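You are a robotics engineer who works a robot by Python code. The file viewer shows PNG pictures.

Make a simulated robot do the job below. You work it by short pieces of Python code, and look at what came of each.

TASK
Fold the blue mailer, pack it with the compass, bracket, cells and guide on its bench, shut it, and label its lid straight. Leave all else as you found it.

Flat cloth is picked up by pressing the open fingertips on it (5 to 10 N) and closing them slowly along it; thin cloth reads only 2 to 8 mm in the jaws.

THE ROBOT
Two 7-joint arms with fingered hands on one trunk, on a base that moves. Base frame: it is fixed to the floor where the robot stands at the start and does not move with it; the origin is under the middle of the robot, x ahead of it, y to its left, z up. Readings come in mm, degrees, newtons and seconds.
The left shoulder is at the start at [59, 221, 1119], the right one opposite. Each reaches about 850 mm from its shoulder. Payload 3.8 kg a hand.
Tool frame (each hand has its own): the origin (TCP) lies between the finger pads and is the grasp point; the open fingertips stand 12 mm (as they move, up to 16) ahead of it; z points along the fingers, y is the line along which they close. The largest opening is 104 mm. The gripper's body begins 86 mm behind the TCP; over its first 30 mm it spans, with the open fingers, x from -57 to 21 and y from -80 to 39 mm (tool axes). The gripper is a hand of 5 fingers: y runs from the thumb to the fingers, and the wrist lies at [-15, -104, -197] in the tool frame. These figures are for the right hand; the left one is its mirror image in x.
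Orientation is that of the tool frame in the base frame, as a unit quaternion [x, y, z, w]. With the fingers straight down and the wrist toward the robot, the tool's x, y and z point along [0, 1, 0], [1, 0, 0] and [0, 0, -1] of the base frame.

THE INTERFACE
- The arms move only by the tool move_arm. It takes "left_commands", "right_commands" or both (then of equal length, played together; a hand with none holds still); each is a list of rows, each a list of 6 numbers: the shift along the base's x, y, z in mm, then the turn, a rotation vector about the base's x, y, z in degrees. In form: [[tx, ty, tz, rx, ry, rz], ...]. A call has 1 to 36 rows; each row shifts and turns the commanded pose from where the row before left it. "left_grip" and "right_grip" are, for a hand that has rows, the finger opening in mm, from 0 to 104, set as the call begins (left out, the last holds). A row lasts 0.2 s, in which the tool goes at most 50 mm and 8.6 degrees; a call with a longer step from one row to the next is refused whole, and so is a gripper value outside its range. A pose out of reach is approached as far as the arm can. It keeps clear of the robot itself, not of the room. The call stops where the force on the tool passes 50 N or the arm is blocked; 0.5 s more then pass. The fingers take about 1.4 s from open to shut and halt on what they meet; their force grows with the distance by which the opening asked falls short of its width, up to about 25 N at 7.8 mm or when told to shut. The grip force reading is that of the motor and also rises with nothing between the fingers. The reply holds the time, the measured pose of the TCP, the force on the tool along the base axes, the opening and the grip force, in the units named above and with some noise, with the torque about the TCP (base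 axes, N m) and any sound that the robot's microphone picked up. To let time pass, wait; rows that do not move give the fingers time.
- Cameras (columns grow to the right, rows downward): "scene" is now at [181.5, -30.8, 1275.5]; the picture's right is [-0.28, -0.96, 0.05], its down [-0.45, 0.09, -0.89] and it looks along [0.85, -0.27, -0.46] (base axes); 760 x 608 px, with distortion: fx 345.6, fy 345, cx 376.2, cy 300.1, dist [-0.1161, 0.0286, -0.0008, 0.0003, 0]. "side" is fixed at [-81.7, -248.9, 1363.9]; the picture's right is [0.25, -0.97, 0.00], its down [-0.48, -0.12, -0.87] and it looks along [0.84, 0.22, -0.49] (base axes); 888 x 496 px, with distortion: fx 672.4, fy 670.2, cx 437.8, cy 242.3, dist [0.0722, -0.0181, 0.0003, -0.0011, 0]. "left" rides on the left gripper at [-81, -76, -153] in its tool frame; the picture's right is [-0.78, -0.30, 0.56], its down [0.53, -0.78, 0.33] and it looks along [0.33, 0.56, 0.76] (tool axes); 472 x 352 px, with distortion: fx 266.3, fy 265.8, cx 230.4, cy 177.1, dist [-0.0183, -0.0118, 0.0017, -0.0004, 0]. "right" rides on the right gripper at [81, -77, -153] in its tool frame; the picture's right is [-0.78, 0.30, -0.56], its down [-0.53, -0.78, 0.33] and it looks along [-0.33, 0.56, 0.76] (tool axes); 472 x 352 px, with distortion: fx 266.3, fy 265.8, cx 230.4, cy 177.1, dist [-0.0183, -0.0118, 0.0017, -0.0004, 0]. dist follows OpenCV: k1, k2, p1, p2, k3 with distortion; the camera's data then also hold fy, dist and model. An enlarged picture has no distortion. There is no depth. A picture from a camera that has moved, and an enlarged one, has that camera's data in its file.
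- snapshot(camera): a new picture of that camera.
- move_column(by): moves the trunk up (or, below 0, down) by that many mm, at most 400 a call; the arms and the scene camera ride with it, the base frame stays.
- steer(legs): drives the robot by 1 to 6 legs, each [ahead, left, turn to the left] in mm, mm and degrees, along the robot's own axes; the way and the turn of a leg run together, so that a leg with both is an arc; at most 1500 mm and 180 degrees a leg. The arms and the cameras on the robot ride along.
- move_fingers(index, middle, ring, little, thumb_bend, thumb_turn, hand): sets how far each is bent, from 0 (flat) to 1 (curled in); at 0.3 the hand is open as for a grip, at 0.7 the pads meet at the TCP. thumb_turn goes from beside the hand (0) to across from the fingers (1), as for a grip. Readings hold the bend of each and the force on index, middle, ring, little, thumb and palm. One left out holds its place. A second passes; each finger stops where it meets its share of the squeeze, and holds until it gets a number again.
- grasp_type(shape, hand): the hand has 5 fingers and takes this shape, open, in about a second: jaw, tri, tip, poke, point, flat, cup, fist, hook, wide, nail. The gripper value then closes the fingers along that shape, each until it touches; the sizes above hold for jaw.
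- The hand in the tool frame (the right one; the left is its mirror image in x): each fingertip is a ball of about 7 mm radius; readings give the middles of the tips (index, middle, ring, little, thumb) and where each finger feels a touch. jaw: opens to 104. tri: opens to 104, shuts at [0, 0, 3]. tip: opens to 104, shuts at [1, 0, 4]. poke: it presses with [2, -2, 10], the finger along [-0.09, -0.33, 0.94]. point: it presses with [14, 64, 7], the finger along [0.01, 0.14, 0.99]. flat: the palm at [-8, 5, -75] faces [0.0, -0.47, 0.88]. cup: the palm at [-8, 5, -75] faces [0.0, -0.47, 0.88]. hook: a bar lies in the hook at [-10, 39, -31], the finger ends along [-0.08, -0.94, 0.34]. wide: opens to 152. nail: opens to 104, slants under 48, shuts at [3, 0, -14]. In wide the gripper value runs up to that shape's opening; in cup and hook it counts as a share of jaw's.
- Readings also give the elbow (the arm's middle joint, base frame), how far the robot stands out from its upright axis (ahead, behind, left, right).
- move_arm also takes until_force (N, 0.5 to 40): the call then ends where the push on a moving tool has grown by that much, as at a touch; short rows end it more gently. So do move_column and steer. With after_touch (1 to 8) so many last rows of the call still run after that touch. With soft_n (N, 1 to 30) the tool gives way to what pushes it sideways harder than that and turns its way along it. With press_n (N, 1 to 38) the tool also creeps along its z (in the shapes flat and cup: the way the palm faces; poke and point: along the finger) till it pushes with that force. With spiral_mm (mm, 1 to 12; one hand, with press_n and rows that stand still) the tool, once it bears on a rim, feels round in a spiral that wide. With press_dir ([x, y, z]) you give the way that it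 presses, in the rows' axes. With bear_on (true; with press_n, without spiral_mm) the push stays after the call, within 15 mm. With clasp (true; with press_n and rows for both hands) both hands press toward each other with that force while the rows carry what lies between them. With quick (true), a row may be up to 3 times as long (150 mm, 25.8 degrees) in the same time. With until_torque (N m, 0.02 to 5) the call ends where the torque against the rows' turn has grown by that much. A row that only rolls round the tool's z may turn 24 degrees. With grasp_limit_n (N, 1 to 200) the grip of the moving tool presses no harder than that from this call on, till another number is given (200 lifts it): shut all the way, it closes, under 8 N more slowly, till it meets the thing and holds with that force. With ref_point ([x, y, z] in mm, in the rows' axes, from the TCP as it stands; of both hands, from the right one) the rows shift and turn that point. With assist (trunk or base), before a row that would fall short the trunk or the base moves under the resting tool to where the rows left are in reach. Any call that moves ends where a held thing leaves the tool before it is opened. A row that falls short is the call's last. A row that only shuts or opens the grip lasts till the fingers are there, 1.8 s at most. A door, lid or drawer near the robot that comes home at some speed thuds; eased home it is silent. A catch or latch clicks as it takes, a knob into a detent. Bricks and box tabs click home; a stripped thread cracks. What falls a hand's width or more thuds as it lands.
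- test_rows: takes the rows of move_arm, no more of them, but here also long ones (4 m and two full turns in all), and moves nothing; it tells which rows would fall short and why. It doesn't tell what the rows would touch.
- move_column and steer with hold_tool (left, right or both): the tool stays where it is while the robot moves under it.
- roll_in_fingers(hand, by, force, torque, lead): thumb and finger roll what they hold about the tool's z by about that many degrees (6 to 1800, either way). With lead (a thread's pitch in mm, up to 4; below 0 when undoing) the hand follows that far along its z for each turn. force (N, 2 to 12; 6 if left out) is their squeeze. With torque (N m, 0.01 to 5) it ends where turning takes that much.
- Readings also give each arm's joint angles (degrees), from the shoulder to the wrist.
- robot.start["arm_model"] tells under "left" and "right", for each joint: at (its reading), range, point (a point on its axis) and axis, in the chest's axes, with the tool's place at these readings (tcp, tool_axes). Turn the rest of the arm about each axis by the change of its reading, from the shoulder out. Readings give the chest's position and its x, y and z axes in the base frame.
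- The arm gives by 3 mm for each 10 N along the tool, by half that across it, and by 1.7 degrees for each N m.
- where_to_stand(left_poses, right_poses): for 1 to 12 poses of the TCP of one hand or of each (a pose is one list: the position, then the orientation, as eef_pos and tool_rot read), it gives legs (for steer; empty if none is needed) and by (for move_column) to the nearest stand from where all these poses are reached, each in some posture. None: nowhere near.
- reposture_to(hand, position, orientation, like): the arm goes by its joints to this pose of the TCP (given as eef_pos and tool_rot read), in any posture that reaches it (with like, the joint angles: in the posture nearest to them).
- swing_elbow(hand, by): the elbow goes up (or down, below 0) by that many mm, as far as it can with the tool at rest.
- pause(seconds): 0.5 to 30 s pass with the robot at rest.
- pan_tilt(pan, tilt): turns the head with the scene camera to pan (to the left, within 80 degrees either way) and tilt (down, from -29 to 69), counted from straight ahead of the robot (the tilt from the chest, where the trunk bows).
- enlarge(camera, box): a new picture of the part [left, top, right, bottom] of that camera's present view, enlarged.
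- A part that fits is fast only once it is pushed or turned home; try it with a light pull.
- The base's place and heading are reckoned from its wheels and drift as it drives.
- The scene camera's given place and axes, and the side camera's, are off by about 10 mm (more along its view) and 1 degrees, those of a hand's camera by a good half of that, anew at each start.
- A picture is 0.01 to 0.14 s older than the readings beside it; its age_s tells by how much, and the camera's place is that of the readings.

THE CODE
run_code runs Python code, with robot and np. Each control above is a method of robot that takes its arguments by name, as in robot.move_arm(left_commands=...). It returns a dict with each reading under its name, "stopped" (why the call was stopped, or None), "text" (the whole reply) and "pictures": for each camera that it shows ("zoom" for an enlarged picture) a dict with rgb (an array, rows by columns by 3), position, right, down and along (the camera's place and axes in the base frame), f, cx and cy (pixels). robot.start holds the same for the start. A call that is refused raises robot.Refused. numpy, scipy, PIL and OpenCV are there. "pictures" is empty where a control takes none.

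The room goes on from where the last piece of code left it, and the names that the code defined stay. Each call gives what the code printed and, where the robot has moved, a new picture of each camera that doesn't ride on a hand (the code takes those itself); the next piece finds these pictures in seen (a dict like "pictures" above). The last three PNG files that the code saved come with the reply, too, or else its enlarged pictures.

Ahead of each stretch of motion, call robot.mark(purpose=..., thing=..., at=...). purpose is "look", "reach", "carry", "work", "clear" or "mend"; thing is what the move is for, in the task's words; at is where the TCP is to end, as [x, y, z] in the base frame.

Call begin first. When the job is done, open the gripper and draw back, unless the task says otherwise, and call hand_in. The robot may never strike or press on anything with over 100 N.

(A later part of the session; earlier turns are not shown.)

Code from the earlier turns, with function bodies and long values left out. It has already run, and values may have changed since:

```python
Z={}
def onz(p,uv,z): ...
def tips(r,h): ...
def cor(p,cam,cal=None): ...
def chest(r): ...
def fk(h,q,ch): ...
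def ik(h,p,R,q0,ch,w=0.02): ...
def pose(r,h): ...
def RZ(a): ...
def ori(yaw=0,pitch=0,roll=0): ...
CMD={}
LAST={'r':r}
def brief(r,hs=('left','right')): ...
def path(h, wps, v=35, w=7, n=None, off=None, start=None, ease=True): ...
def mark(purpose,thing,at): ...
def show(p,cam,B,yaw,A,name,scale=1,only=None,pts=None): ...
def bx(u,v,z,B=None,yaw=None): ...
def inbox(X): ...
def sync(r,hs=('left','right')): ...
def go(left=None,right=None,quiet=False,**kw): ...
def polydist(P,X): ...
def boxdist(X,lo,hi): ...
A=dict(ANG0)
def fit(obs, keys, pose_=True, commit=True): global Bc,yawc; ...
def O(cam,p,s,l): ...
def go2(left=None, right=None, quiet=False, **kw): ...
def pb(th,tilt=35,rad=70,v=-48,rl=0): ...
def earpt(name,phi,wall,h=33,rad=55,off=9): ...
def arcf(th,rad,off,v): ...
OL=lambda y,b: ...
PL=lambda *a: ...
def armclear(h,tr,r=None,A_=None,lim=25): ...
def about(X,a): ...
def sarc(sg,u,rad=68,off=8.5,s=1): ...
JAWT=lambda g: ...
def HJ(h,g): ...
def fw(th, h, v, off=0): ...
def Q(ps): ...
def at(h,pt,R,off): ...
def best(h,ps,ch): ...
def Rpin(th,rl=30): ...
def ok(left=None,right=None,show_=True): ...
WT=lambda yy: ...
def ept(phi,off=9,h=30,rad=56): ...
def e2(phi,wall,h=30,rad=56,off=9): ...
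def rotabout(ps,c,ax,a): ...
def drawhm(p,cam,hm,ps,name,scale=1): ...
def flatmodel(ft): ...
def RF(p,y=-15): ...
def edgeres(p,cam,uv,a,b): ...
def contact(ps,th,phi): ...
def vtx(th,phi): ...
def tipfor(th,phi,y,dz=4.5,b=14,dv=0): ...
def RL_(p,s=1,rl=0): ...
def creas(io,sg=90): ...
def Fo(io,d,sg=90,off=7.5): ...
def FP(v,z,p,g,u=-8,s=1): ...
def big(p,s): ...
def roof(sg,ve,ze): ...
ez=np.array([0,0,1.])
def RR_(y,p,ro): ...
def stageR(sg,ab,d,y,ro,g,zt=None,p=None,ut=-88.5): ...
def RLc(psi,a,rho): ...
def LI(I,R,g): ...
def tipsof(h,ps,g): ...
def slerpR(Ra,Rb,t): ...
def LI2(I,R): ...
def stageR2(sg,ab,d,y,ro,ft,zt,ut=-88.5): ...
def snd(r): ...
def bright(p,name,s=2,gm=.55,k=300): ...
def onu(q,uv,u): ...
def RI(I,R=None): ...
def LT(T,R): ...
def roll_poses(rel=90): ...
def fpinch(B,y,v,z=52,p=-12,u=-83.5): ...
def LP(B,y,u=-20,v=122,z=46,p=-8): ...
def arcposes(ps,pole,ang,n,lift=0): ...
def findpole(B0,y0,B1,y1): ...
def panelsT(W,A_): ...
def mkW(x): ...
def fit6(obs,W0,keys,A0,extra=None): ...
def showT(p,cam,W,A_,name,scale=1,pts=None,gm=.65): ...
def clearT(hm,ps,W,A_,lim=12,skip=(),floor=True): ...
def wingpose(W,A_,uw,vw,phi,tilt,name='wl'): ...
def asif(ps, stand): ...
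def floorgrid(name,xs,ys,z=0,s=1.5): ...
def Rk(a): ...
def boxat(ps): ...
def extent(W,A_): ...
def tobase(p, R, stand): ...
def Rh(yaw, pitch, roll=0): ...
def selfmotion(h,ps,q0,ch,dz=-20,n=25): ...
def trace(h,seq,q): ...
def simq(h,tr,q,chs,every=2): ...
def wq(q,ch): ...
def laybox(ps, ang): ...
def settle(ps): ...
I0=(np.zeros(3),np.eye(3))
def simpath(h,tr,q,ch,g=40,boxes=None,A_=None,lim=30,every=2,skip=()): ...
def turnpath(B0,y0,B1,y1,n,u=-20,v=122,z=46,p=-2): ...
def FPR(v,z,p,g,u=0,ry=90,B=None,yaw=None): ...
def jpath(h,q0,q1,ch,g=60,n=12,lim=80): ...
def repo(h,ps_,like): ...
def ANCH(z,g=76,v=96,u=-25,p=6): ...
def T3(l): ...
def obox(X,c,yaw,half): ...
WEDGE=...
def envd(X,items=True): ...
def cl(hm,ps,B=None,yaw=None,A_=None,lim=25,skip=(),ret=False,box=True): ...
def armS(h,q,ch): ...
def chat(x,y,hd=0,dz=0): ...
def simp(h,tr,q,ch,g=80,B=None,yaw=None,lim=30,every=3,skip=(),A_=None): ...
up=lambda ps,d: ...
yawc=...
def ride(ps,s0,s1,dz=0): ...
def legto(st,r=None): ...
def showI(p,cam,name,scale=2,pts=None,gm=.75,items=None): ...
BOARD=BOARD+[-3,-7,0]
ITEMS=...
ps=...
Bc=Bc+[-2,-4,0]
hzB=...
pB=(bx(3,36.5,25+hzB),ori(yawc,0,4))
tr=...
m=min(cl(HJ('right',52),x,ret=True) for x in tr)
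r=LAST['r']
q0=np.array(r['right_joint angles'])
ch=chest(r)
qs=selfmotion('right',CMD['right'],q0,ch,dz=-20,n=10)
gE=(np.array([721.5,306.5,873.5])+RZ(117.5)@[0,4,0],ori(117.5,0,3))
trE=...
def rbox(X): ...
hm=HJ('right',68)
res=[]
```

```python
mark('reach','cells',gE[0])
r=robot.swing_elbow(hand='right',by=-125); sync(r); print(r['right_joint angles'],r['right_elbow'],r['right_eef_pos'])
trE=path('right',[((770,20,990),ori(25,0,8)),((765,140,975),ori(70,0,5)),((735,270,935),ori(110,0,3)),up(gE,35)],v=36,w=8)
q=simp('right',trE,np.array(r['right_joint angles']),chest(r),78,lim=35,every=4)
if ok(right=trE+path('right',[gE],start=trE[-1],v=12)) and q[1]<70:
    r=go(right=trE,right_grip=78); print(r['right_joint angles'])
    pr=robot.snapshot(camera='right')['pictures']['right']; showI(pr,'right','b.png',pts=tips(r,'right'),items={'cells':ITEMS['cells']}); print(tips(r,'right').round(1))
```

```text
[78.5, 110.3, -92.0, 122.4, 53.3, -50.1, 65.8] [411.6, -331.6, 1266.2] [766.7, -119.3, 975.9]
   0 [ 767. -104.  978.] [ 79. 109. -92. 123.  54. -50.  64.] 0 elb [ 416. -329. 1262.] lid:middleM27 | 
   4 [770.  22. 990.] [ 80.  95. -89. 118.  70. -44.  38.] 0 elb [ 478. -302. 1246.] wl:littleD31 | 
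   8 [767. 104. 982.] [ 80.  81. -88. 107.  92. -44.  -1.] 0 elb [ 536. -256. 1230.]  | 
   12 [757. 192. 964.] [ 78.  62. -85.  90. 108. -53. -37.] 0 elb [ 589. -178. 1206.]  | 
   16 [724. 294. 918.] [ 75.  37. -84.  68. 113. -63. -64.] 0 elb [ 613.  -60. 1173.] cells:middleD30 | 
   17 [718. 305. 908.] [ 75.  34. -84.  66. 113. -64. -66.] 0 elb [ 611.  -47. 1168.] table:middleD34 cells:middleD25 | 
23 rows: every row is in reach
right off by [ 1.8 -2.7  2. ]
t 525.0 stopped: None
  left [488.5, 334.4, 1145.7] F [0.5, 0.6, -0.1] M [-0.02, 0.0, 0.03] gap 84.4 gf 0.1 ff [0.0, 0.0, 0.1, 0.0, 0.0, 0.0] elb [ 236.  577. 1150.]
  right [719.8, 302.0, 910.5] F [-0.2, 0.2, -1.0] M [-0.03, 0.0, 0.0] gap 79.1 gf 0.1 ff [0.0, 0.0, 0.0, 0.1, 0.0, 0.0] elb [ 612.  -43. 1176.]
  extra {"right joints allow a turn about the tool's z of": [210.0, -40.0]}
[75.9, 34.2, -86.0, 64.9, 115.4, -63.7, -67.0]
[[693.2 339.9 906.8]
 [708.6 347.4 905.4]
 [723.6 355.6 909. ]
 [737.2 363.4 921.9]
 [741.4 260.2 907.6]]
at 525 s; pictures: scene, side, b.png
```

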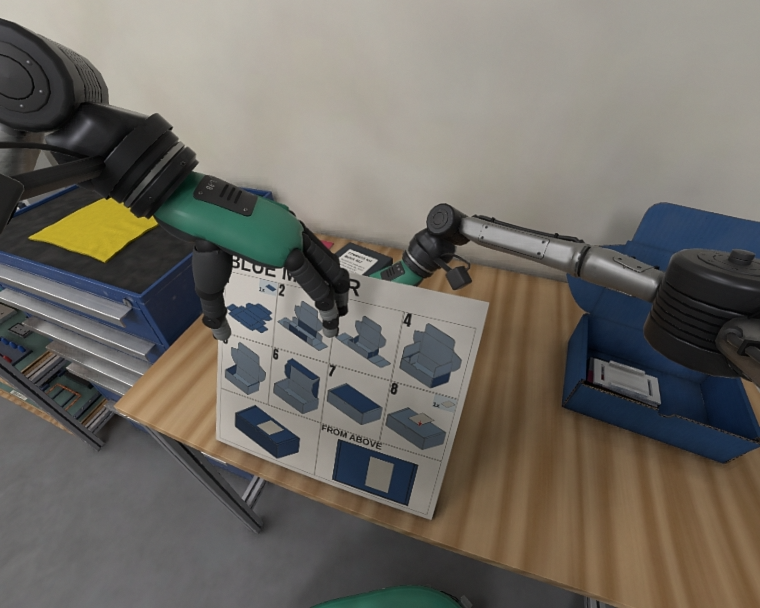

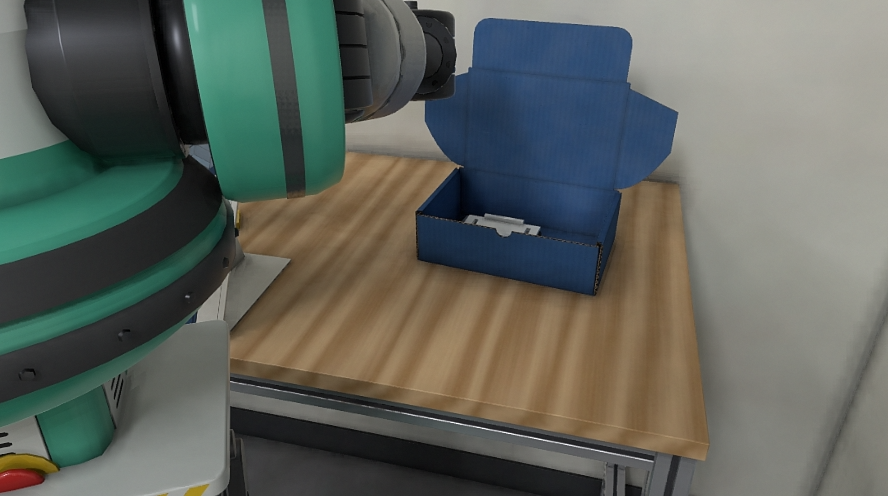

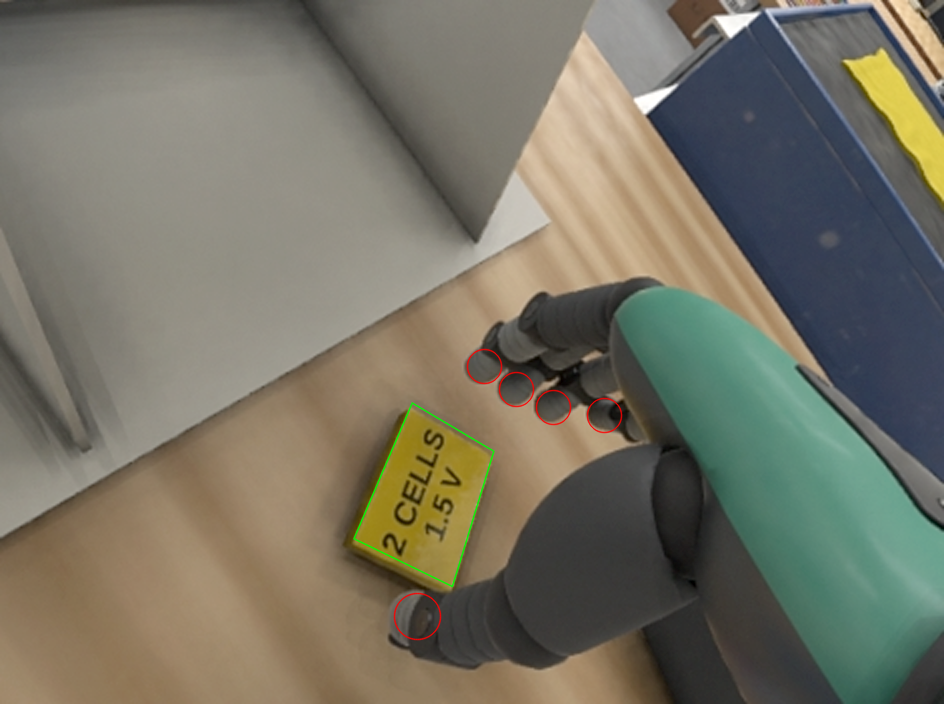

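```python
gE=(np.array([721.2,306.2,874.])+RZ(117.5)@[0,4,0],ori(117.5,0,3))
r=go(right=path('right',[gE],v=10),quiet=True,until_force=4); print(tips(r,'right').round(1))
r=robot.move_arm(right_commands=[[0]*6]*2,right_grip=0,grasp_limit_n=15); sync(r); brief(r,('right',)); GE=pose(r,'right')
if 50<r['right_finger_gap']<66:
    CMD['right']=GE; hzE=GE[0][2]-860.5; yE=yawc+20; pE=(bx(12,-68,hzE)+RZ(yE)@[0,4,0],ori(yE,0,3)); mark('carry','cells',pE[0])
    tr=path('right',[(GE[0]+[3,-4,25],GE[1]),((740,265,935),ori(108,0,3)),((775,140,968),ori(72,0,3))],v=34,w=8)
    print(min(cl(HJ('right',60),x,ret=True,skip=('table','cells','bracket')) for x in tr))
    if ok(right=tr): r=go(right=tr); print(r['right_joint angles'])
    pr=robot.snapshot(camera='right')['pictures']['right']; bright(pr,'b.png',2,.8,260)
    ITEMS.pop('bracket',None); ITEMS.pop('cells',None)
    tr=path('right',[((778,20,976),ori(45,0,3)),((772,-130,976),ori(22,0,3)),(pE[0]+[0,10,95],pE[1]),up(pE,60),up(pE,10)],v=12,w=3)
    q0=np.array(r['right_joint angles']); qs=selfmotion('right',CMD['right'],q0,chest(r),dz=-30,n=8)
    for k in (3,5,6): print('swing',30*(k+1)); simp('right',tr,qs[k],chest(r),60,lim=12,every=8)
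```

```text
[[690.8 344.  869.5]
 [706.2 351.5 868.2]
 [721.2 359.7 871.9]
 [734.8 367.5 884.9]
 [738.9 264.2 870.7]]
t 528.9 stopped: None
  right [717.3, 306.1, 873.2] F [-0.3, -0.3, 1.3] M [0.02, -0.02, 0.03] gap 53.4 gf 15.0 ff [8.5, 4.3, 1.8, 0.1, 14.7, 0.0] elb [ 611.  -39. 1157.]
  extra {'left_mean force': [0.2, 0.03, 0.11], 'right_mean force': [0.16, 0.0, 0.54], 'right_touch': [[6.5, 28.8, 4.4], [-11.2, 28.3, 3.9], [-28.2, 27.3, 0.2], None, [0.9, -31.5, 2.8]], "right joints allow a turn about the tool's z of": [40.0, -30.0]}
36.76098055801717
9 rows: every row is in reach
right off by [-2.3  0.4 -1.9]
t 531.1 stopped: None
  left [488.2, 334.1, 1145.4] F [-0.4, 0.5, -0.3] M [-0.01, 0.01, -0.01] gap 84.4 gf 0.0 ff [0.1, 0.1, 0.0, 0.1, 0.0, 0.1] elb [ 238.  576. 1150.]
  right [772.7, 140.4, 966.1] F [-0.4, -0.7, -1.0] M [-0.01, 0.03, 0.01] gap 53.0 gf 14.9 ff [7.6, 5.0, 2.4, 0.0, 14.7, 0.1] elb [ 566. -222. 1223.]
  extra {'right_touch': [[6.2, 29.4, 4.2], [-11.6, 28.5, 3.9], [-27.6, 28.0, -0.2], None, [-0.3, -30.4, 2.5]], "right joints allow a turn about the tool's z of": [180.0, -150.0]}
[80.1, 71.5, -88.5, 97.8, 100.6, -45.6, -21.9]
[ 61.  70. -65.  98.  94. -52. -21.] [ 558. -221. 1191.] 0.0
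[ 36.  61. -32.  98.  83. -64. -21.] [ 544. -209. 1131.] 0.0
[ 26.  47. -12.  98.  70. -77. -25.] [ 526. -175. 1071.] 0.0
[ 25.  23.   7.  98.  50. -95. -35.] [ 498.  -87. 1011.] 0.0
swing 120
   0 [773. 135. 967.] [ 29.  56. -21.  99.  77. -69. -21.] 0 elb [ 534. -200. 1103.]  | 
   8 [778.  44. 975.] [ -0.  71.   2. 109.  76. -58.  -2.] 0 elb [ 488. -275. 1153.]  | 
   16 [776. -49. 976.] [-24.  59.  33. 114.  66. -66.   3.] 0 elb [ 423. -291. 1113.]  | 
   24 [ 771. -143.  976.] [-31.  49.  48. 113.  63. -70.   1.] 0 elb [ 376. -293. 1091.]  | 
   32 [ 765. -219.  948.] [-34.  43.  54. 106.  63. -68.  -6.] 0 elb [ 348. -289. 1080.]  | 
   38 [ 765. -220.  886.] [-33.  41.  47. 101.  61. -60. -10.] 0 elb [ 342. -279. 1066.] table:middleD10 stack:indexD6 base:middleD7 back:ringM10 ir:littleP11 | 
swing 180
   0 [773. 135. 967.] [ 24.  38.  -3.  99.  62. -85. -27.] 0 elb [ 512. -147. 1041.]  | 
   8 [778.  44. 975.] [  7.  41.  14. 109.  57. -83. -13.] 0 elb [ 467. -196. 1035.]  | 
   16 [776. -49. 976.] [ -5.  39.  31. 114.  53. -84.  -8.] 0 elb [ 421. -219. 1027.]  | 
   24 [ 771. -143.  976.] [-12.  35.  46. 113.  51. -85.  -9.] 0 elb [ 389. -228. 1023.]  | 
   32 [ 765. -219.  948.] [-15.  33.  54. 106.  51. -81. -15.] 0 elb [ 368. -230. 1020.]  | 
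   38 [ 765. -220.  886.] [-16.  28.  50. 101.  49. -73. -20.] 0 elb [ 354. -216. 1008.] table:middleD10 stack:indexD6 base:middleD7 back:ringM10 ir:littleP11 | 
swing 210
   0 [773. 135. 967.] [ 24.  24.   8.  99.  49. -95. -35.] 0 elb [ 496.  -90. 1010.]  | 
   8 [778.  44. 975.] [ 14.  25.  21. 109.  44. -95. -23.] 0 elb [ 460. -126.  997.]  | 
   16 [776. -49. 976.] [  6.  25.  35. 114.  41. -95. -18.] 0 elb [ 429. -148.  990.]  | 
   24 [ 771. -143.  976.] [  1.  25.  48. 113.  40. -95. -18.] 0 elb [ 410. -166.  991.]  | 
   32 [ 765. -219.  948.] [ -2.  24.  57. 106.  41. -91. -24.] 0 elb [ 394. -176.  991.]  | 
   38 [ 765. -220.  886.] [ -4.  20.  55. 101.  40. -82. -29.] 0 elb [ 376. -162.  981.] table:middleD10 stack:indexD6 base:middleD7 back:ringM10 ir:littleP11 |
at 531 s; pictures: scene, side, b.png
```

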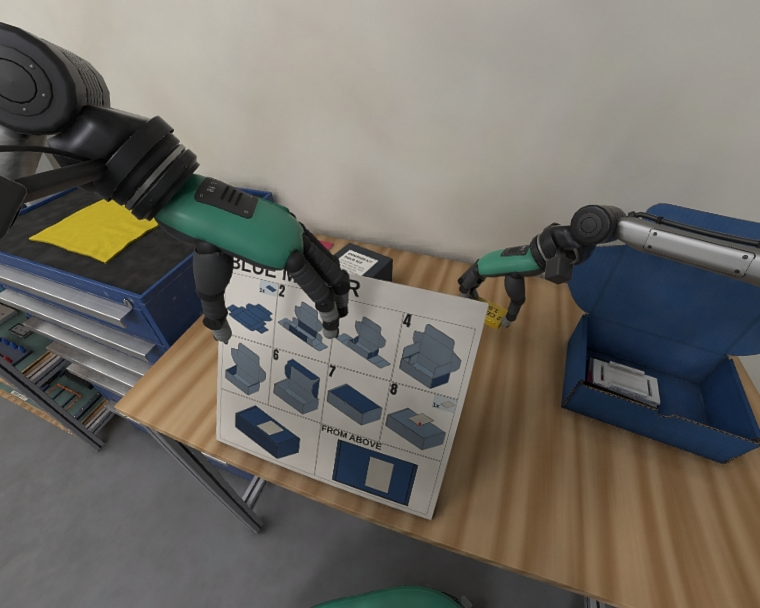

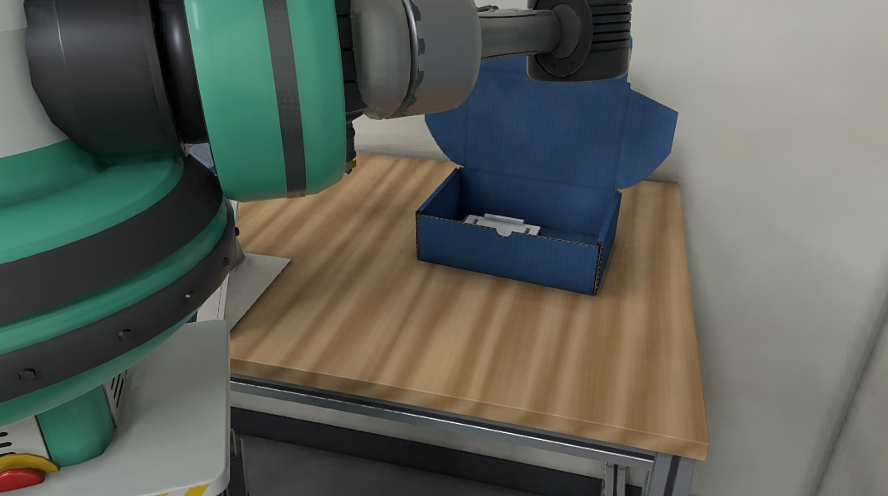

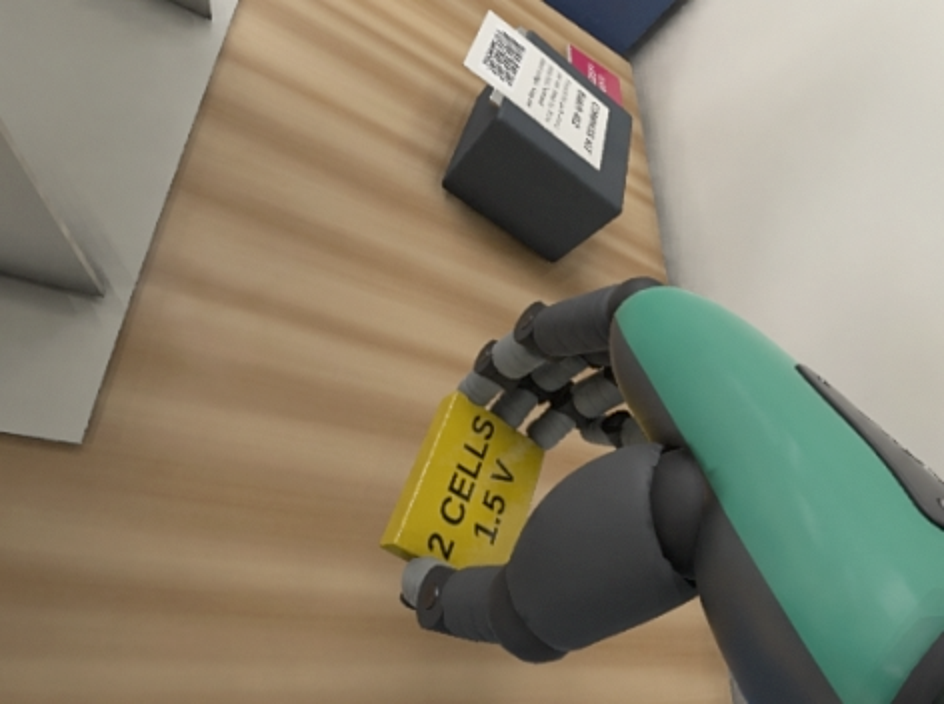

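```python
Z['S1_label2']=robot.enlarge(camera='right',box=[205,0,345,135])['pictures']['zoom']
r=robot.swing_elbow(hand='right',by=-165); sync(r); print(r['right_joint angles'],r['right_elbow'])
tr=path('right',[((778,20,976),ori(45,0,3)),((772,-130,976),ori(22,0,3)),(pE[0]+[0,8,92],pE[1]),up(pE,45)],v=34,w=8)
q=simp('right',tr,np.array(r['right_joint angles']),chest(r),60,lim=18,every=3)
if ok(right=tr) and q[1]<70:
    r=go(right=tr); print(r['right_joint angles'])
    pr=robot.snapshot(camera='right')['pictures']['right']; show(pr,'right',Bc,yawc,A,'b.png',2,only=['base','front','back','il','ir'],pts=[pE[0]+pE[1]@[a,b,13] for a in(18,-26) for b in(30,-30)])
    z2=robot.enlarge(camera='scene',box=[560,290,760,470])['pictures']['zoom']; show(z2,'scene',Bc,yawc,A,'a.png',1.2,only=['base','front','back','il','ir'])
```

```text
[25.7, 43.2, -8.9, 97.7, 67.1, -80.2, -26.1] [524.4, -164.2, 1060.1]
   0 [775. 128. 967.] [ 23.  44.  -7. 100.  66. -79. -23.] 0 elb [ 516. -173. 1059.]  | 
   3 [778.  38. 976.] [  4.  48.  13. 110.  61. -78.  -9.] 0 elb [ 468. -224. 1057.]  | 
   6 [776. -59. 976.] [-10.  43.  33. 114.  56. -80.  -5.] 0 elb [ 416. -243. 1044.]  | 
   9 [ 770. -155.  975.] [-17.  39.  47. 112.  55. -81.  -6.] 0 elb [ 381. -249. 1038.]  | 
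   12 [ 765. -220.  935.] [-20.  35.  53. 105.  54. -76. -13.] 0 elb [ 358. -245. 1030.] back:ringM17 lid:ringM16 | 
   13 [ 765. -220.  921.] [-20.  34.  52. 104.  54. -75. -14.] 0 elb [ 355. -242. 1027.] stack:indexD11 back:ringM14 lid:ringM14 ir:littleD16 | 
14 rows: every row is in reach
t 536.7 stopped: None
  left [488.5, 334.3, 1145.5] F [0.4, -0.4, -0.3] M [-0.01, 0.02, -0.05] gap 84.4 gf 0.0 ff [0.0, 0.1, 0.0, 0.1, 0.1, 0.0] elb [ 234.  575. 1149.]
  right [766.2, -220.9, 922.0] F [0.0, -0.4, 0.2] M [-0.02, 0.02, 0.0] gap 52.7 gf 15.3 ff [7.4, 4.7, 2.2, 0.0, 14.5, 0.1] elb [ 354. -250. 1036.]
  extra {'right_touch': [[6.1, 28.8, 4.3], [-11.3, 29.2, 4.2], [-26.8, 27.3, -0.4], None, [-0.1, -31.0, 3.0]], "right joints allow a turn about the tool's z of": [100.0, -160.0]}
[-22.2, 34.9, 51.3, 104.2, 55.0, -73.1, -13.1]
at 537 s; pictures: scene, side, b.png, a.png
```

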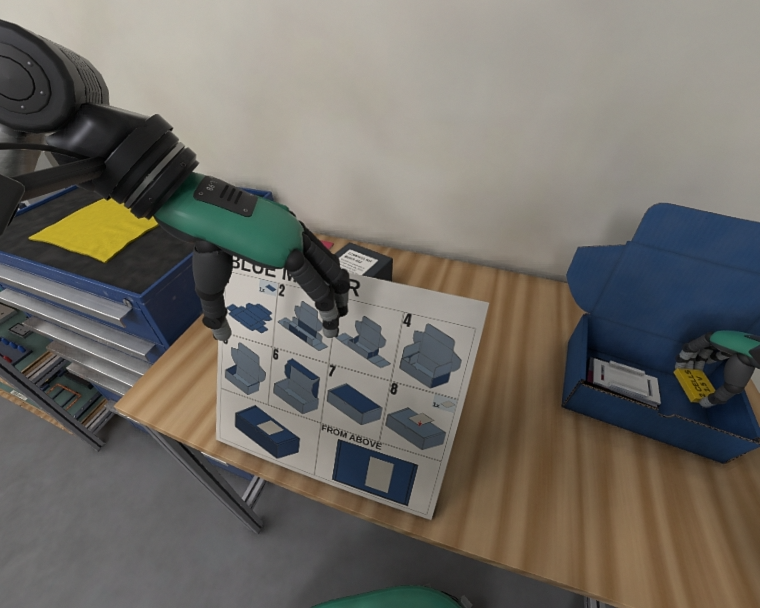

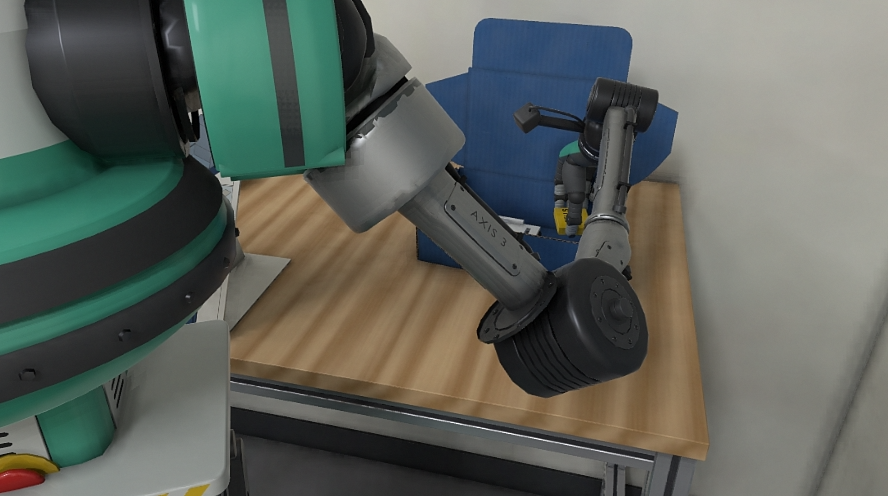

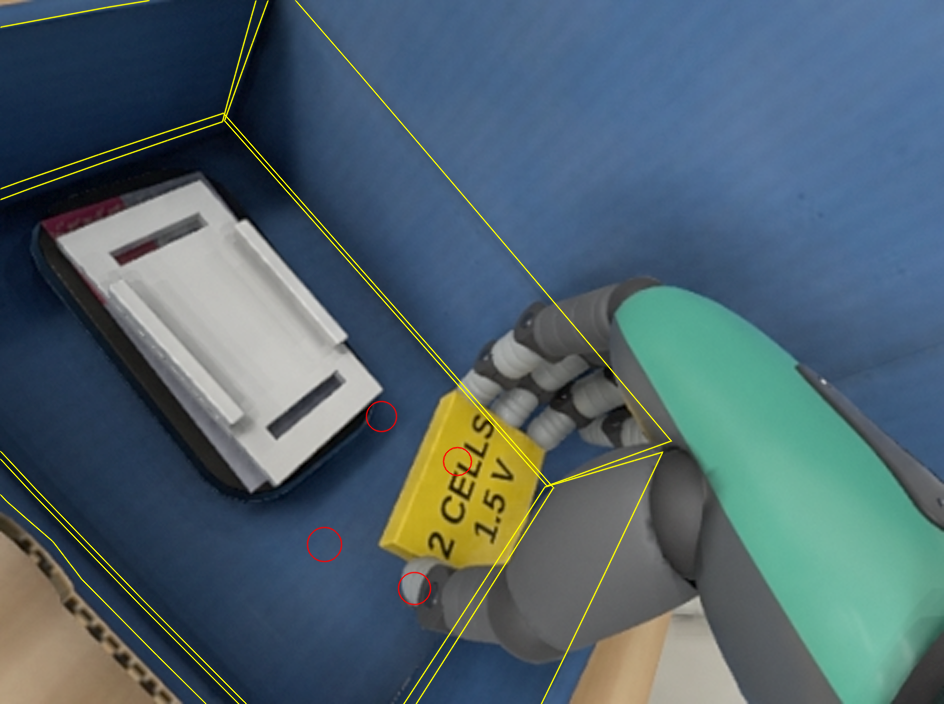

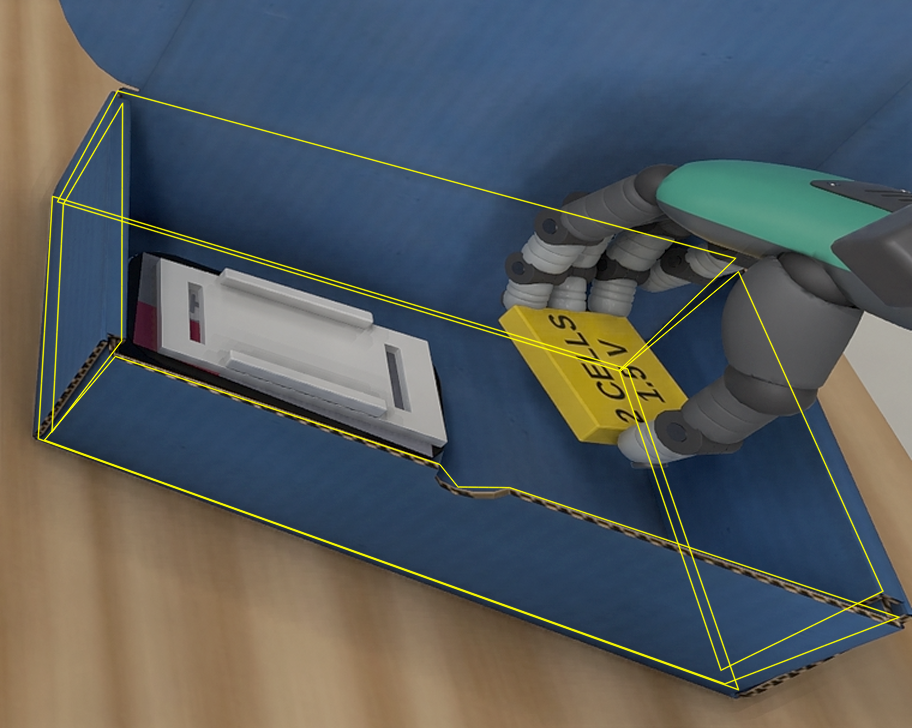

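```python
r=go(right=path('right',[up(pE,14)],v=14),quiet=True)
r=go(right=path('right',[up(pE,-4)],v=5,ease=False),until_force=2.5,quiet=True); z=inbox(pose(r,'right')[0]); print(z.round(1),hzE)
if z[2]<hzE+8:
    p0=pose(r,'right'); CMD['right']=p0; mark('clear','cells',p0[0]+ez*100)
    r=go2(right=[p0]*2+path('right',[up(p0,50),(p0[0]+[-6,0,100],p0[1])],v=24),right_grip=67,grasp_limit_n=200); snd(r)
z2=robot.enlarge(camera='scene',box=[560,290,760,470])['pictures']['zoom']; bright(z2,'a.png',1.2,.6)
pr=robot.snapshot(camera='right')['pictures']['right']; show(pr,'right',Bc,yawc,A,'b.png',2,only=['base','front','back','il','ir'])
bright(Z['S1_label2'],'c.png',2,.8,260)
```

```text
right off by [ 0.5 -0.   4.7]
t 539.5 stopped: stopped in row 4 (right hand): the force on the tool changed by as much as was asked; the commanded pose now lies on the row's line, as far along as the tool got
  left [488.2, 334.3, 1145.5] F [-0.4, 0.4, -0.3] M [0.03, 0.03, 0.04] gap 84.4 gf 0.1 ff [0.0, 0.1, 0.0, 0.1, 0.0, 0.0] elb [ 234.  575. 1149.]
  right [765.9, -220.2, 876.7] F [0.7, -0.8, 1.4] M [0.01, -0.02, 0.05] gap 52.7 gf 15.0 ff [7.6, 5.7, 2.3, 0.0, 14.7, 0.1] elb [ 348. -240. 1028.]
  extra {'right_touch': [[5.8, 29.7, 4.3], [-11.4, 29.1, 4.5], [-27.0, 27.8, 0.3], None, [0.2, -30.8, 2.3]], "right joints allow a turn about the tool's z of": [220.0, -160.0], 'stopped in row 4 (right hand)': "the force on the tool changed by as much as was asked; the commanded pose now lies on the row's line, as far along as the tool got"}
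[ 11.1 -64.2  13.4] 12.700000000000045
right off by [ 0.7 -3.1 -0.9]
t 542.3 stopped: None
  left [488.3, 334.4, 1145.5] F [0.0, -0.4, 0.5] M [-0.03, -0.01, -0.01] gap 84.4 gf 0.1 ff [0.0, 0.0, 0.0, 0.1, 0.0, 0.1] elb [ 234.  575. 1149.]
  right [760.6, -223.3, 975.8] F [0.1, -0.8, 0.0] M [-0.01, 0.01, 0.02] gap 68.3 gf 0.0 ff [0.1, 0.0, 0.1, 0.1, 0.0, 0.0] elb [ 361. -260. 1049.]
  extra {"right joints allow a turn about the tool's z of": [120.0, -120.0]}
SOUND: []
at 542 s; pictures: scene, side, a.png, b.png, c.png
```

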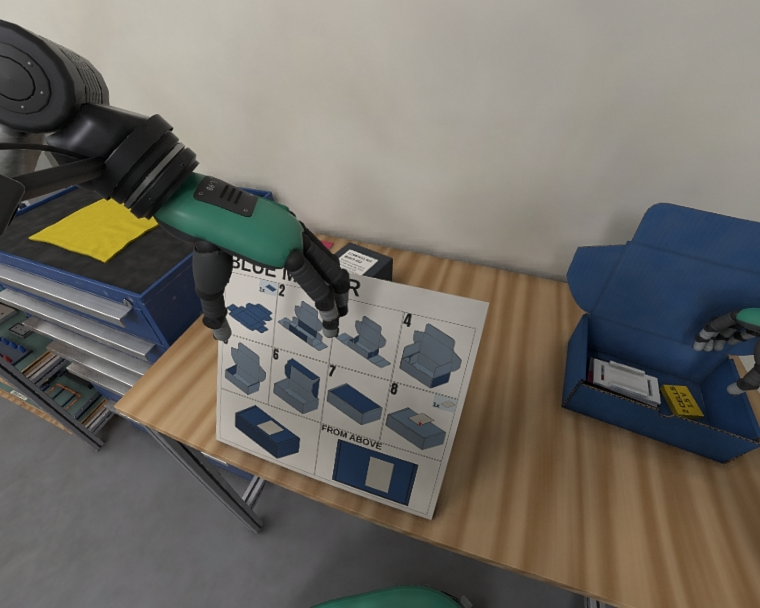

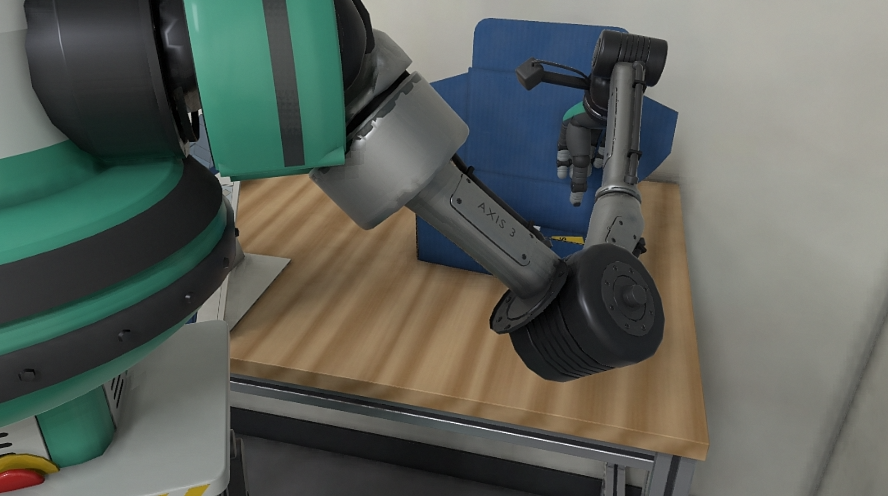

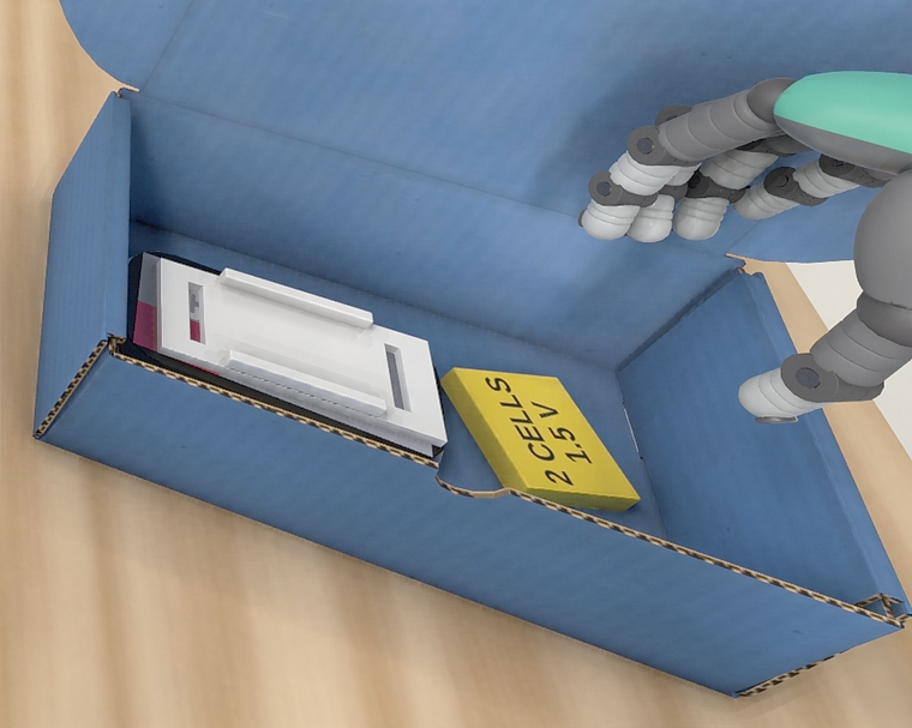

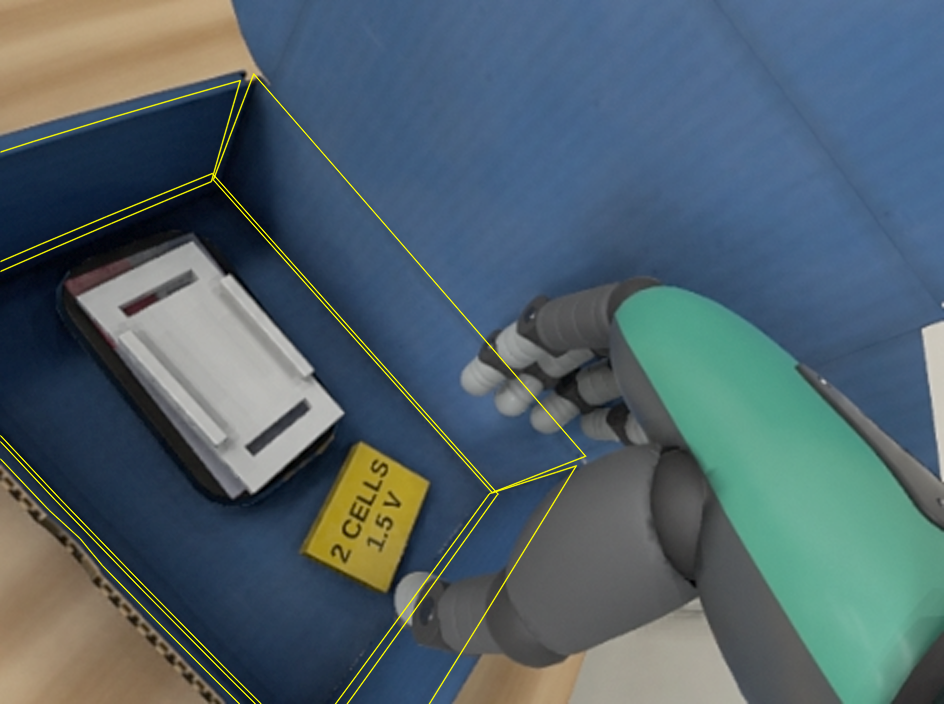

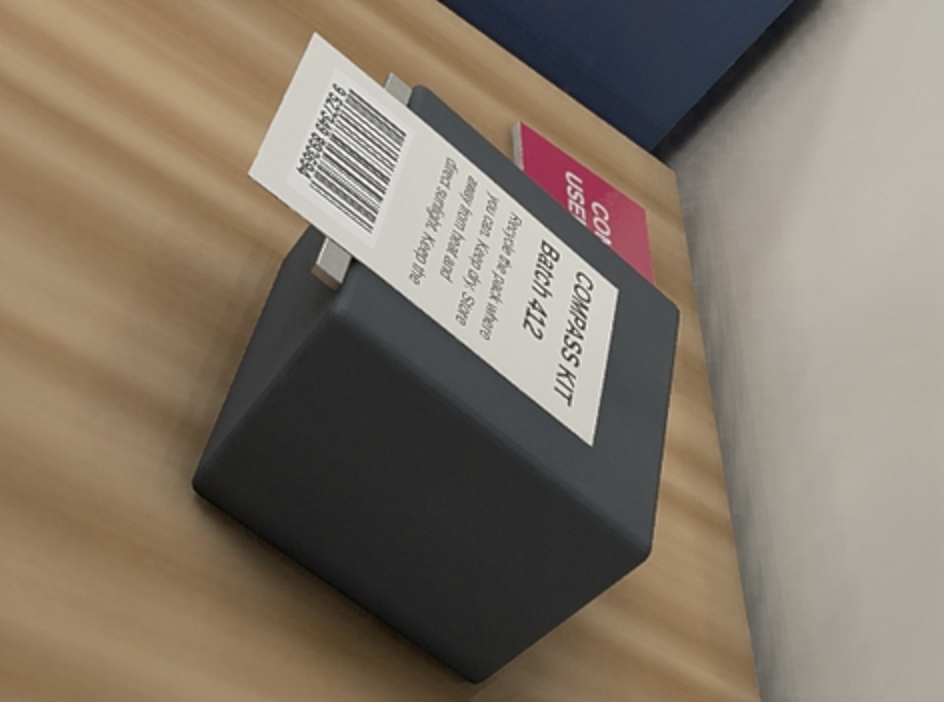

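```python
c1=cor(Z['S1_label'],'right'); c2=cor(Z['S1_label2'],'right')
LAB=[]
for a,b in [((103,98),(316,33)),((170,375),(248,175)),((709,416),(593,446)),((633,181),(617,288))]:
    X=T3([(c1,a,2),(c2,b,2)]); print('label',X); LAB.append(X[0])
print('bar',T3([(c1,(312,430),2),(c2,(312,270),2)]),T3([(c1,(220,80),2),(c2,(392,72),2)]))
print('disp',T3([(c1,(830,490),2),(c2,(652,550),2)]),T3([(c1,(360,468),2),(c2,(335,313),2)]),T3([(c1,(355,658),2),(c2,(195,488),2)]))
for z in (865,867,869): print(z,'guide',onz(c1,np.array((547,114))/2,z).round(1),onz(c1,np.array((754,114))/2,z).round(1),onz(c2,np.array((521,121))/2,z).round(1),onz(c2,np.array((646,209))/2,z).round(1))
print('guide bottom',onz(c1,np.array((754,126))/2,860.5).round(1),onz(c2,np.array((513,131))/2,860.5).round(1))
print('bench corner',onz(c2,np.array((676,170))/2,860.5).round(),'edge',onz(c2,np.array((440,2))/2,860.5).round(),onz(c2,np.array((760,700))/2,860.5).round())
cS1=cor(Z['S1a_scene'],'scene'); cS2=cor(ps,'scene')
print('cart top corner',T3([(cS1,(170,268),1),(cS2,(207,443),1.5)]),T3([(cS1,(286,182),1),(cS2,(406,287),1.5)]),'handle',T3([(cS1,(150,302),1),(cS2,(180,478),1.5)]),'bench fl',onz(cS2,np.array((172,607))/1.5,860.5).round(),'leg',onz(cS2,np.array((392,795))/1.5,0).round(),'next leg',onz(cS2,np.array((152,670))/1.5,0).round())
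```

```text
label (array([798.8, 479.1, 934.7]), [0.4, 0.4])
label (array([779.9, 404.2, 934.5]), [0.4, 0.4])
label (array([891.9, 376.6, 934.4]), [0.3, 0.3])
label (array([911. , 452. , 934.2]), [0.4, 0.4])
bar (array([802.1, 390.2, 930. ]), [0.3, 0.3]) (array([825.3, 484.7, 934.6]), [0.3, 0.3])
disp (array([912.6, 350.7, 933. ]), [0.1, 0.1]) (array([807.3, 377.2, 931.5]), [1.2, 1.2]) (array([807.8, 377.3, 860.1]), [0.7, 0.7])
865 guide [947.2 550.  865. ] [1021.4  549.5  865. ] [948.4 653.6 865. ] [1021.7  651.4  865. ]
867 guide [945.8 547.8 867. ] [1019.6  547.3  867. ] [946.3 649.3 867. ] [1019.   647.1  867. ]
869 guide [944.5 545.7 869. ] [1017.8  545.2  869. ] [944.2 644.9 869. ] [1016.3  642.8  869. ]
guide bottom [1022.3  549.1  860.5] [947.8 652.2 860.5]
bench corner [1054.  709.  860.] edge [911. 710. 860.] [1052.  399.  860.]
cart top corner (array([ 518.7,  585.3, 1084.5]), [1.3, 1.3]) (array([ 940.,  655., 1031.]), [1.4, 1.4]) handle (array([537.4, 720.4, 968. ]), [5.4, 5.4]) bench fl [438. 704. 860.] leg [462. 660.   0.] next leg [ 466. 1477.    0.]
at 542 s; pictures: none, as the robot has not moved
```

```python
LAB=np.array(LAB)
def envd(X,items=True):
    o=[('board',polydist(BOARD,X)-8),('wedge',np.minimum(polydist(WEDGE[0],X),polydist(WEDGE[1],X))),('table',boxdist(X,[440,-384,780],[1056,704,860.5])),('wallR',X[:,1]+740),('wallB',1062-X[:,0]),
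       ('disp',obox(X,(873.5,419.5,897),-14,(55,57,36.5))),('label',obox(X,(845.4,428,934.5),-14,(57.7,38.7,.5))),('cart',boxdist(X,[500,710,100],[1060,1400,1035]))]
    if items: o+=[(k,obox(X,*v)) for k,v in ITEMS.items()]
    return o
ITEMS['guide']=((984,600,863.2),-.5,(37,52,2.8))
gG=(np.array([984,595,871.5]),ori(0,0,-3))
print(cl(HJ('left',84),gG,lim=70,box=False))
res=[]
for x in (150,175,200):
  for y in (320,360,400):
    if np.hypot(462-x,660-y)<395: continue
    for hd in (-20,-30,-40,-50):
      for dz in (0,60,120):
        ch=chat(x,y,hd,dz); best=None
        for seed in ([70,30,-60,50,20,-60,30.],[60,20,-20,50,0,-60,20.]):
            q,ep,er=ik('left',*gG,np.array(seed),ch); sc=min(cl(armS('left',q,ch),I0,ret=True,box=False),2*(q[3]-15))-10*ep
            if best is None or sc>best[0]: best=(round(sc),(x,y,hd,dz),q.round(),fk('left',q,ch)[2][3].round(),cl(armS('left',q,ch),I0,lim=80,box=False))
        res.append(best)
res.sort(key=lambda a:-a[0])
for a in res[:14]: print(a)
```

```text
table:middleD-3 wallB:middleM13 cart:wrist32 guide:middleD5
(45, (150, 320, -30, 60), array([ 59.,  56., -33.,  39.,  59., -51.,   4.]), array([ 551.,  612., 1091.]), 'board:elbow50 cart:wrist45')
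(45, (150, 320, -40, 60), array([ 45.,  79., -47.,  51.,  85., -42.,  11.]), array([ 557.,  636., 1133.]), 'board:elbow78 cart:wrist46')
(45, (150, 360, -40, 120), array([ 39.,  65., -33.,  43.,  68., -41.,  12.]), array([ 560.,  641., 1143.]), 'cart:wrist46')
(45, (150, 360, -50, 120), array([ 41.,  87., -72.,  51., 105., -25.,  15.]), array([ 585.,  637., 1213.]), 'cart:wrist46')
(45, (150, 400, -40, 120), array([ 42.,  64., -39.,  47.,  64., -42.,  21.]), array([ 563.,  674., 1143.]), 'cart:wrist46')
(45, (150, 400, -50, 120), array([ 44.,  86., -71.,  56.,  90., -27.,  28.]), array([ 587.,  673., 1210.]), 'cart:wrist46')
(45, (175, 320, -30, 120), array([ 49.,  54., -33.,  38.,  61., -44.,   5.]), array([ 556.,  617., 1130.]), 'board:elbow60 cart:wrist46')
(45, (175, 320, -40, 120), array([ 35.,  77., -48.,  51.,  85., -34.,  14.]), array([ 570.,  642., 1177.]), 'cart:wrist46')
(45, (175, 320, -50, 120), array([ 58.,  94., -96.,  57., 115., -20.,   8.]), array([ 595.,  620., 1233.]), 'cart:wrist46')
(45, (175, 360, -30, 120), array([ 43.,  39.,   4.,  43.,  28., -54.,   1.]), array([ 551.,  611., 1086.]), 'board:elbow48 cart:wrist45')
(45, (175, 360, -40, 120), array([ 40.,  76., -53.,  56.,  77., -35.,  25.]), array([ 574.,  676., 1177.]), 'cart:wrist46')
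(45, (175, 360, -50, 120), array([ 54.,  93., -88.,  62.,  97., -22.,  26.]), array([ 598.,  657., 1234.]), 'cart:wrist46')
(45, (200, 320, -30, 120), array([ 42.,  63., -41.,  53.,  66., -42.,  17.]), array([ 561.,  658., 1141.]), 'cart:wrist46')
(45, (200, 320, -40, 120), array([ 45.,  85., -70.,  62.,  88., -27.,  24.]), array([ 585.,  662., 1210.]), 'cart:wrist46')
at 542 s; pictures: none, as the robot has not moved
```

```python
r=LAST['r']; S1=tuple(r['robot x, y, heading']); S2=(175,340,-33); ch=chest(r)
def arcst(s0,s1,t):
    a=s1[2]-s0[2]; k=np.sinc(a/360); d=RZ(-s0[2]-a/2)@[s1[0]-s0[0],s1[1]-s0[1],0]/k
    p=np.array([s0[0],s0[1],0])+RZ(s0[2]+a*t/2)@d*t*np.sinc(a*t/360); return (p[0],p[1],s0[2]+a*t)
def chride(ch,s0,s1): return ride(ch,s0,s1)
def drivecheck(s0,s1,ch,hands,lim=60,n=6):
    for t in np.linspace(0,1,n+1):
        s=arcst(s0,s1,t); c=ride(ch,s0,s); o=[]
        for h,(ps_,q,g) in hands.items():
            p=ride(ps_,s0,s); o.append(f"{h[0]} {p[0].round()} {cl(HJ(h,g),p,lim=lim)} {cl(armS(h,q,c),I0,lim=lim)}")
        print(' ',np.round(s),'leg',round(np.hypot(462-s[0],660-s[1])),round(np.hypot(458-s[0],-360-s[1])),' | '.join(o))
preG=(np.array([815,530,1175.]),ori(-12,0,0)); p1=ride(preG,S2,S1); print(p1[0])
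CMD['left']=pose(r,'left')
trL=path('left',[((470,560,1178),ori(-15,0)),p1],v=42,w=8)
qL=simp('left',trL,np.array(r['left_joint angles']),ch,84,lim=50,every=3); ok(left=trL)
drivecheck(S1,S2,ch,{'left':(p1,qL,84),'right':(CMD['right'],np.array(r['right_joint angles']),68)})
tr2=path('left',[((930,585,1020),ori(-3,0,-2)),((975,595,930),gG[1]),gG],start=preG,v=36)
q=simp('left',tr2,qL,ride(ch,S1,S2),84,lim=50,every=2)
```

```text
[ 309.   788.3 1175. ]
   0 [ 488.  352. 1149.] [ 64.  36. -40. 116.  95. -94. -19.] 0 elb [ 224.  583. 1150.]  | 
   3 [ 482.  460. 1169.] [ 62.  50. -32. 115.  94. -92. -13.] 0 elb [ 159.  610. 1167.]  | 
   6 [ 470.  561. 1178.] [ 59.  61. -27. 111.  88. -89.  -4.] 0 elb [ 105.  620. 1185.]  | 
   9 [ 436.  651. 1178.] [ 54.  72. -24. 109.  83. -84.   7.] 0 elb [  49.  618. 1207.]  | 
   12 [ 371.  733. 1177.] [ 48.  91. -24. 108.  84. -75.  21.] 0 elb [ -20.  598. 1261.]  | 
   15 [ 309.  788. 1175.] [ 48. 103. -31. 106.  84. -69.  31.] 0 elb [ -56.  572. 1302.]  | 
16 rows: every row is in reach
  [190. 131.  30.] leg 594 560 l [ 309.  788. 1175.]   | r [ 761. -223.  976.] front:thumbD52 back:ringD37 lid:ringM22 tuck:littleP53 wr:littleD30 sr:thumbD44 ir:thumbD39 
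  [171. 163.  20.] leg 576 596 l [ 408.  787. 1175.]   | r [ 668. -290.  976.] front:thumbD45 sr:indexD22 ir:indexD24 
  [159. 197.   9.] leg 553 633 l [ 506.  768. 1175.]   | r [ 564. -339.  976.]  
  [153. 234.  -1.] leg 527 667 l [ 599.  731. 1175.]   | r [ 453. -368.  976.]  
  [154. 270. -12.] leg 497 700 l [ 683.  678. 1175.]   | r [ 339. -376.  976.]  
  [161. 306. -22.] leg 465 729 l [ 756.  610. 1175.]   | r [ 225. -363.  976.]  
  [175. 340. -33.] leg 430 755 l [ 815.  530. 1175.]   | r [ 116. -329.  976.]  
   0 [ 825.  536. 1165.] [ 47. 103. -33. 104.  84. -68.  31.] 0 elb [ 461.  757. 1299.]  | 
   2 [ 863.  557. 1119.] [ 44.  98. -36.  96.  80. -62.  30.] 0 elb [ 477.  750. 1282.]  | 
   4 [ 902.  575. 1065.] [ 42.  91. -38.  87.  75. -58.  29.] 0 elb [ 498.  737. 1252.]  | 
   6 [ 937.  587. 1008.] [ 42.  81. -39.  74.  70. -54.  26.] 0 elb [ 520.  715. 1214.]  | 
   8 [969. 594. 948.] [ 45.  70. -40.  59.  67. -49.  20.] 0 elb [ 543.  680. 1177.] wallB:middleM28 | 
   10 [983. 595. 887.] [ 47.  61. -41.  45.  66. -43.  12.] 0 elb [ 557.  644. 1149.] table:middleD13 wallB:middleM14 cart:wrist40 guide:middleD11 | cart:wrist52
   11 [984. 595. 872.] [ 47.  59. -41.  41.  67. -41.  10.] 0 elb [ 559.  634. 1143.] table:middleD-3 wallB:middleM13 cart:wrist32 guide:middleD5 | cart:wrist45
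at 542 s; pictures: scene, side
```

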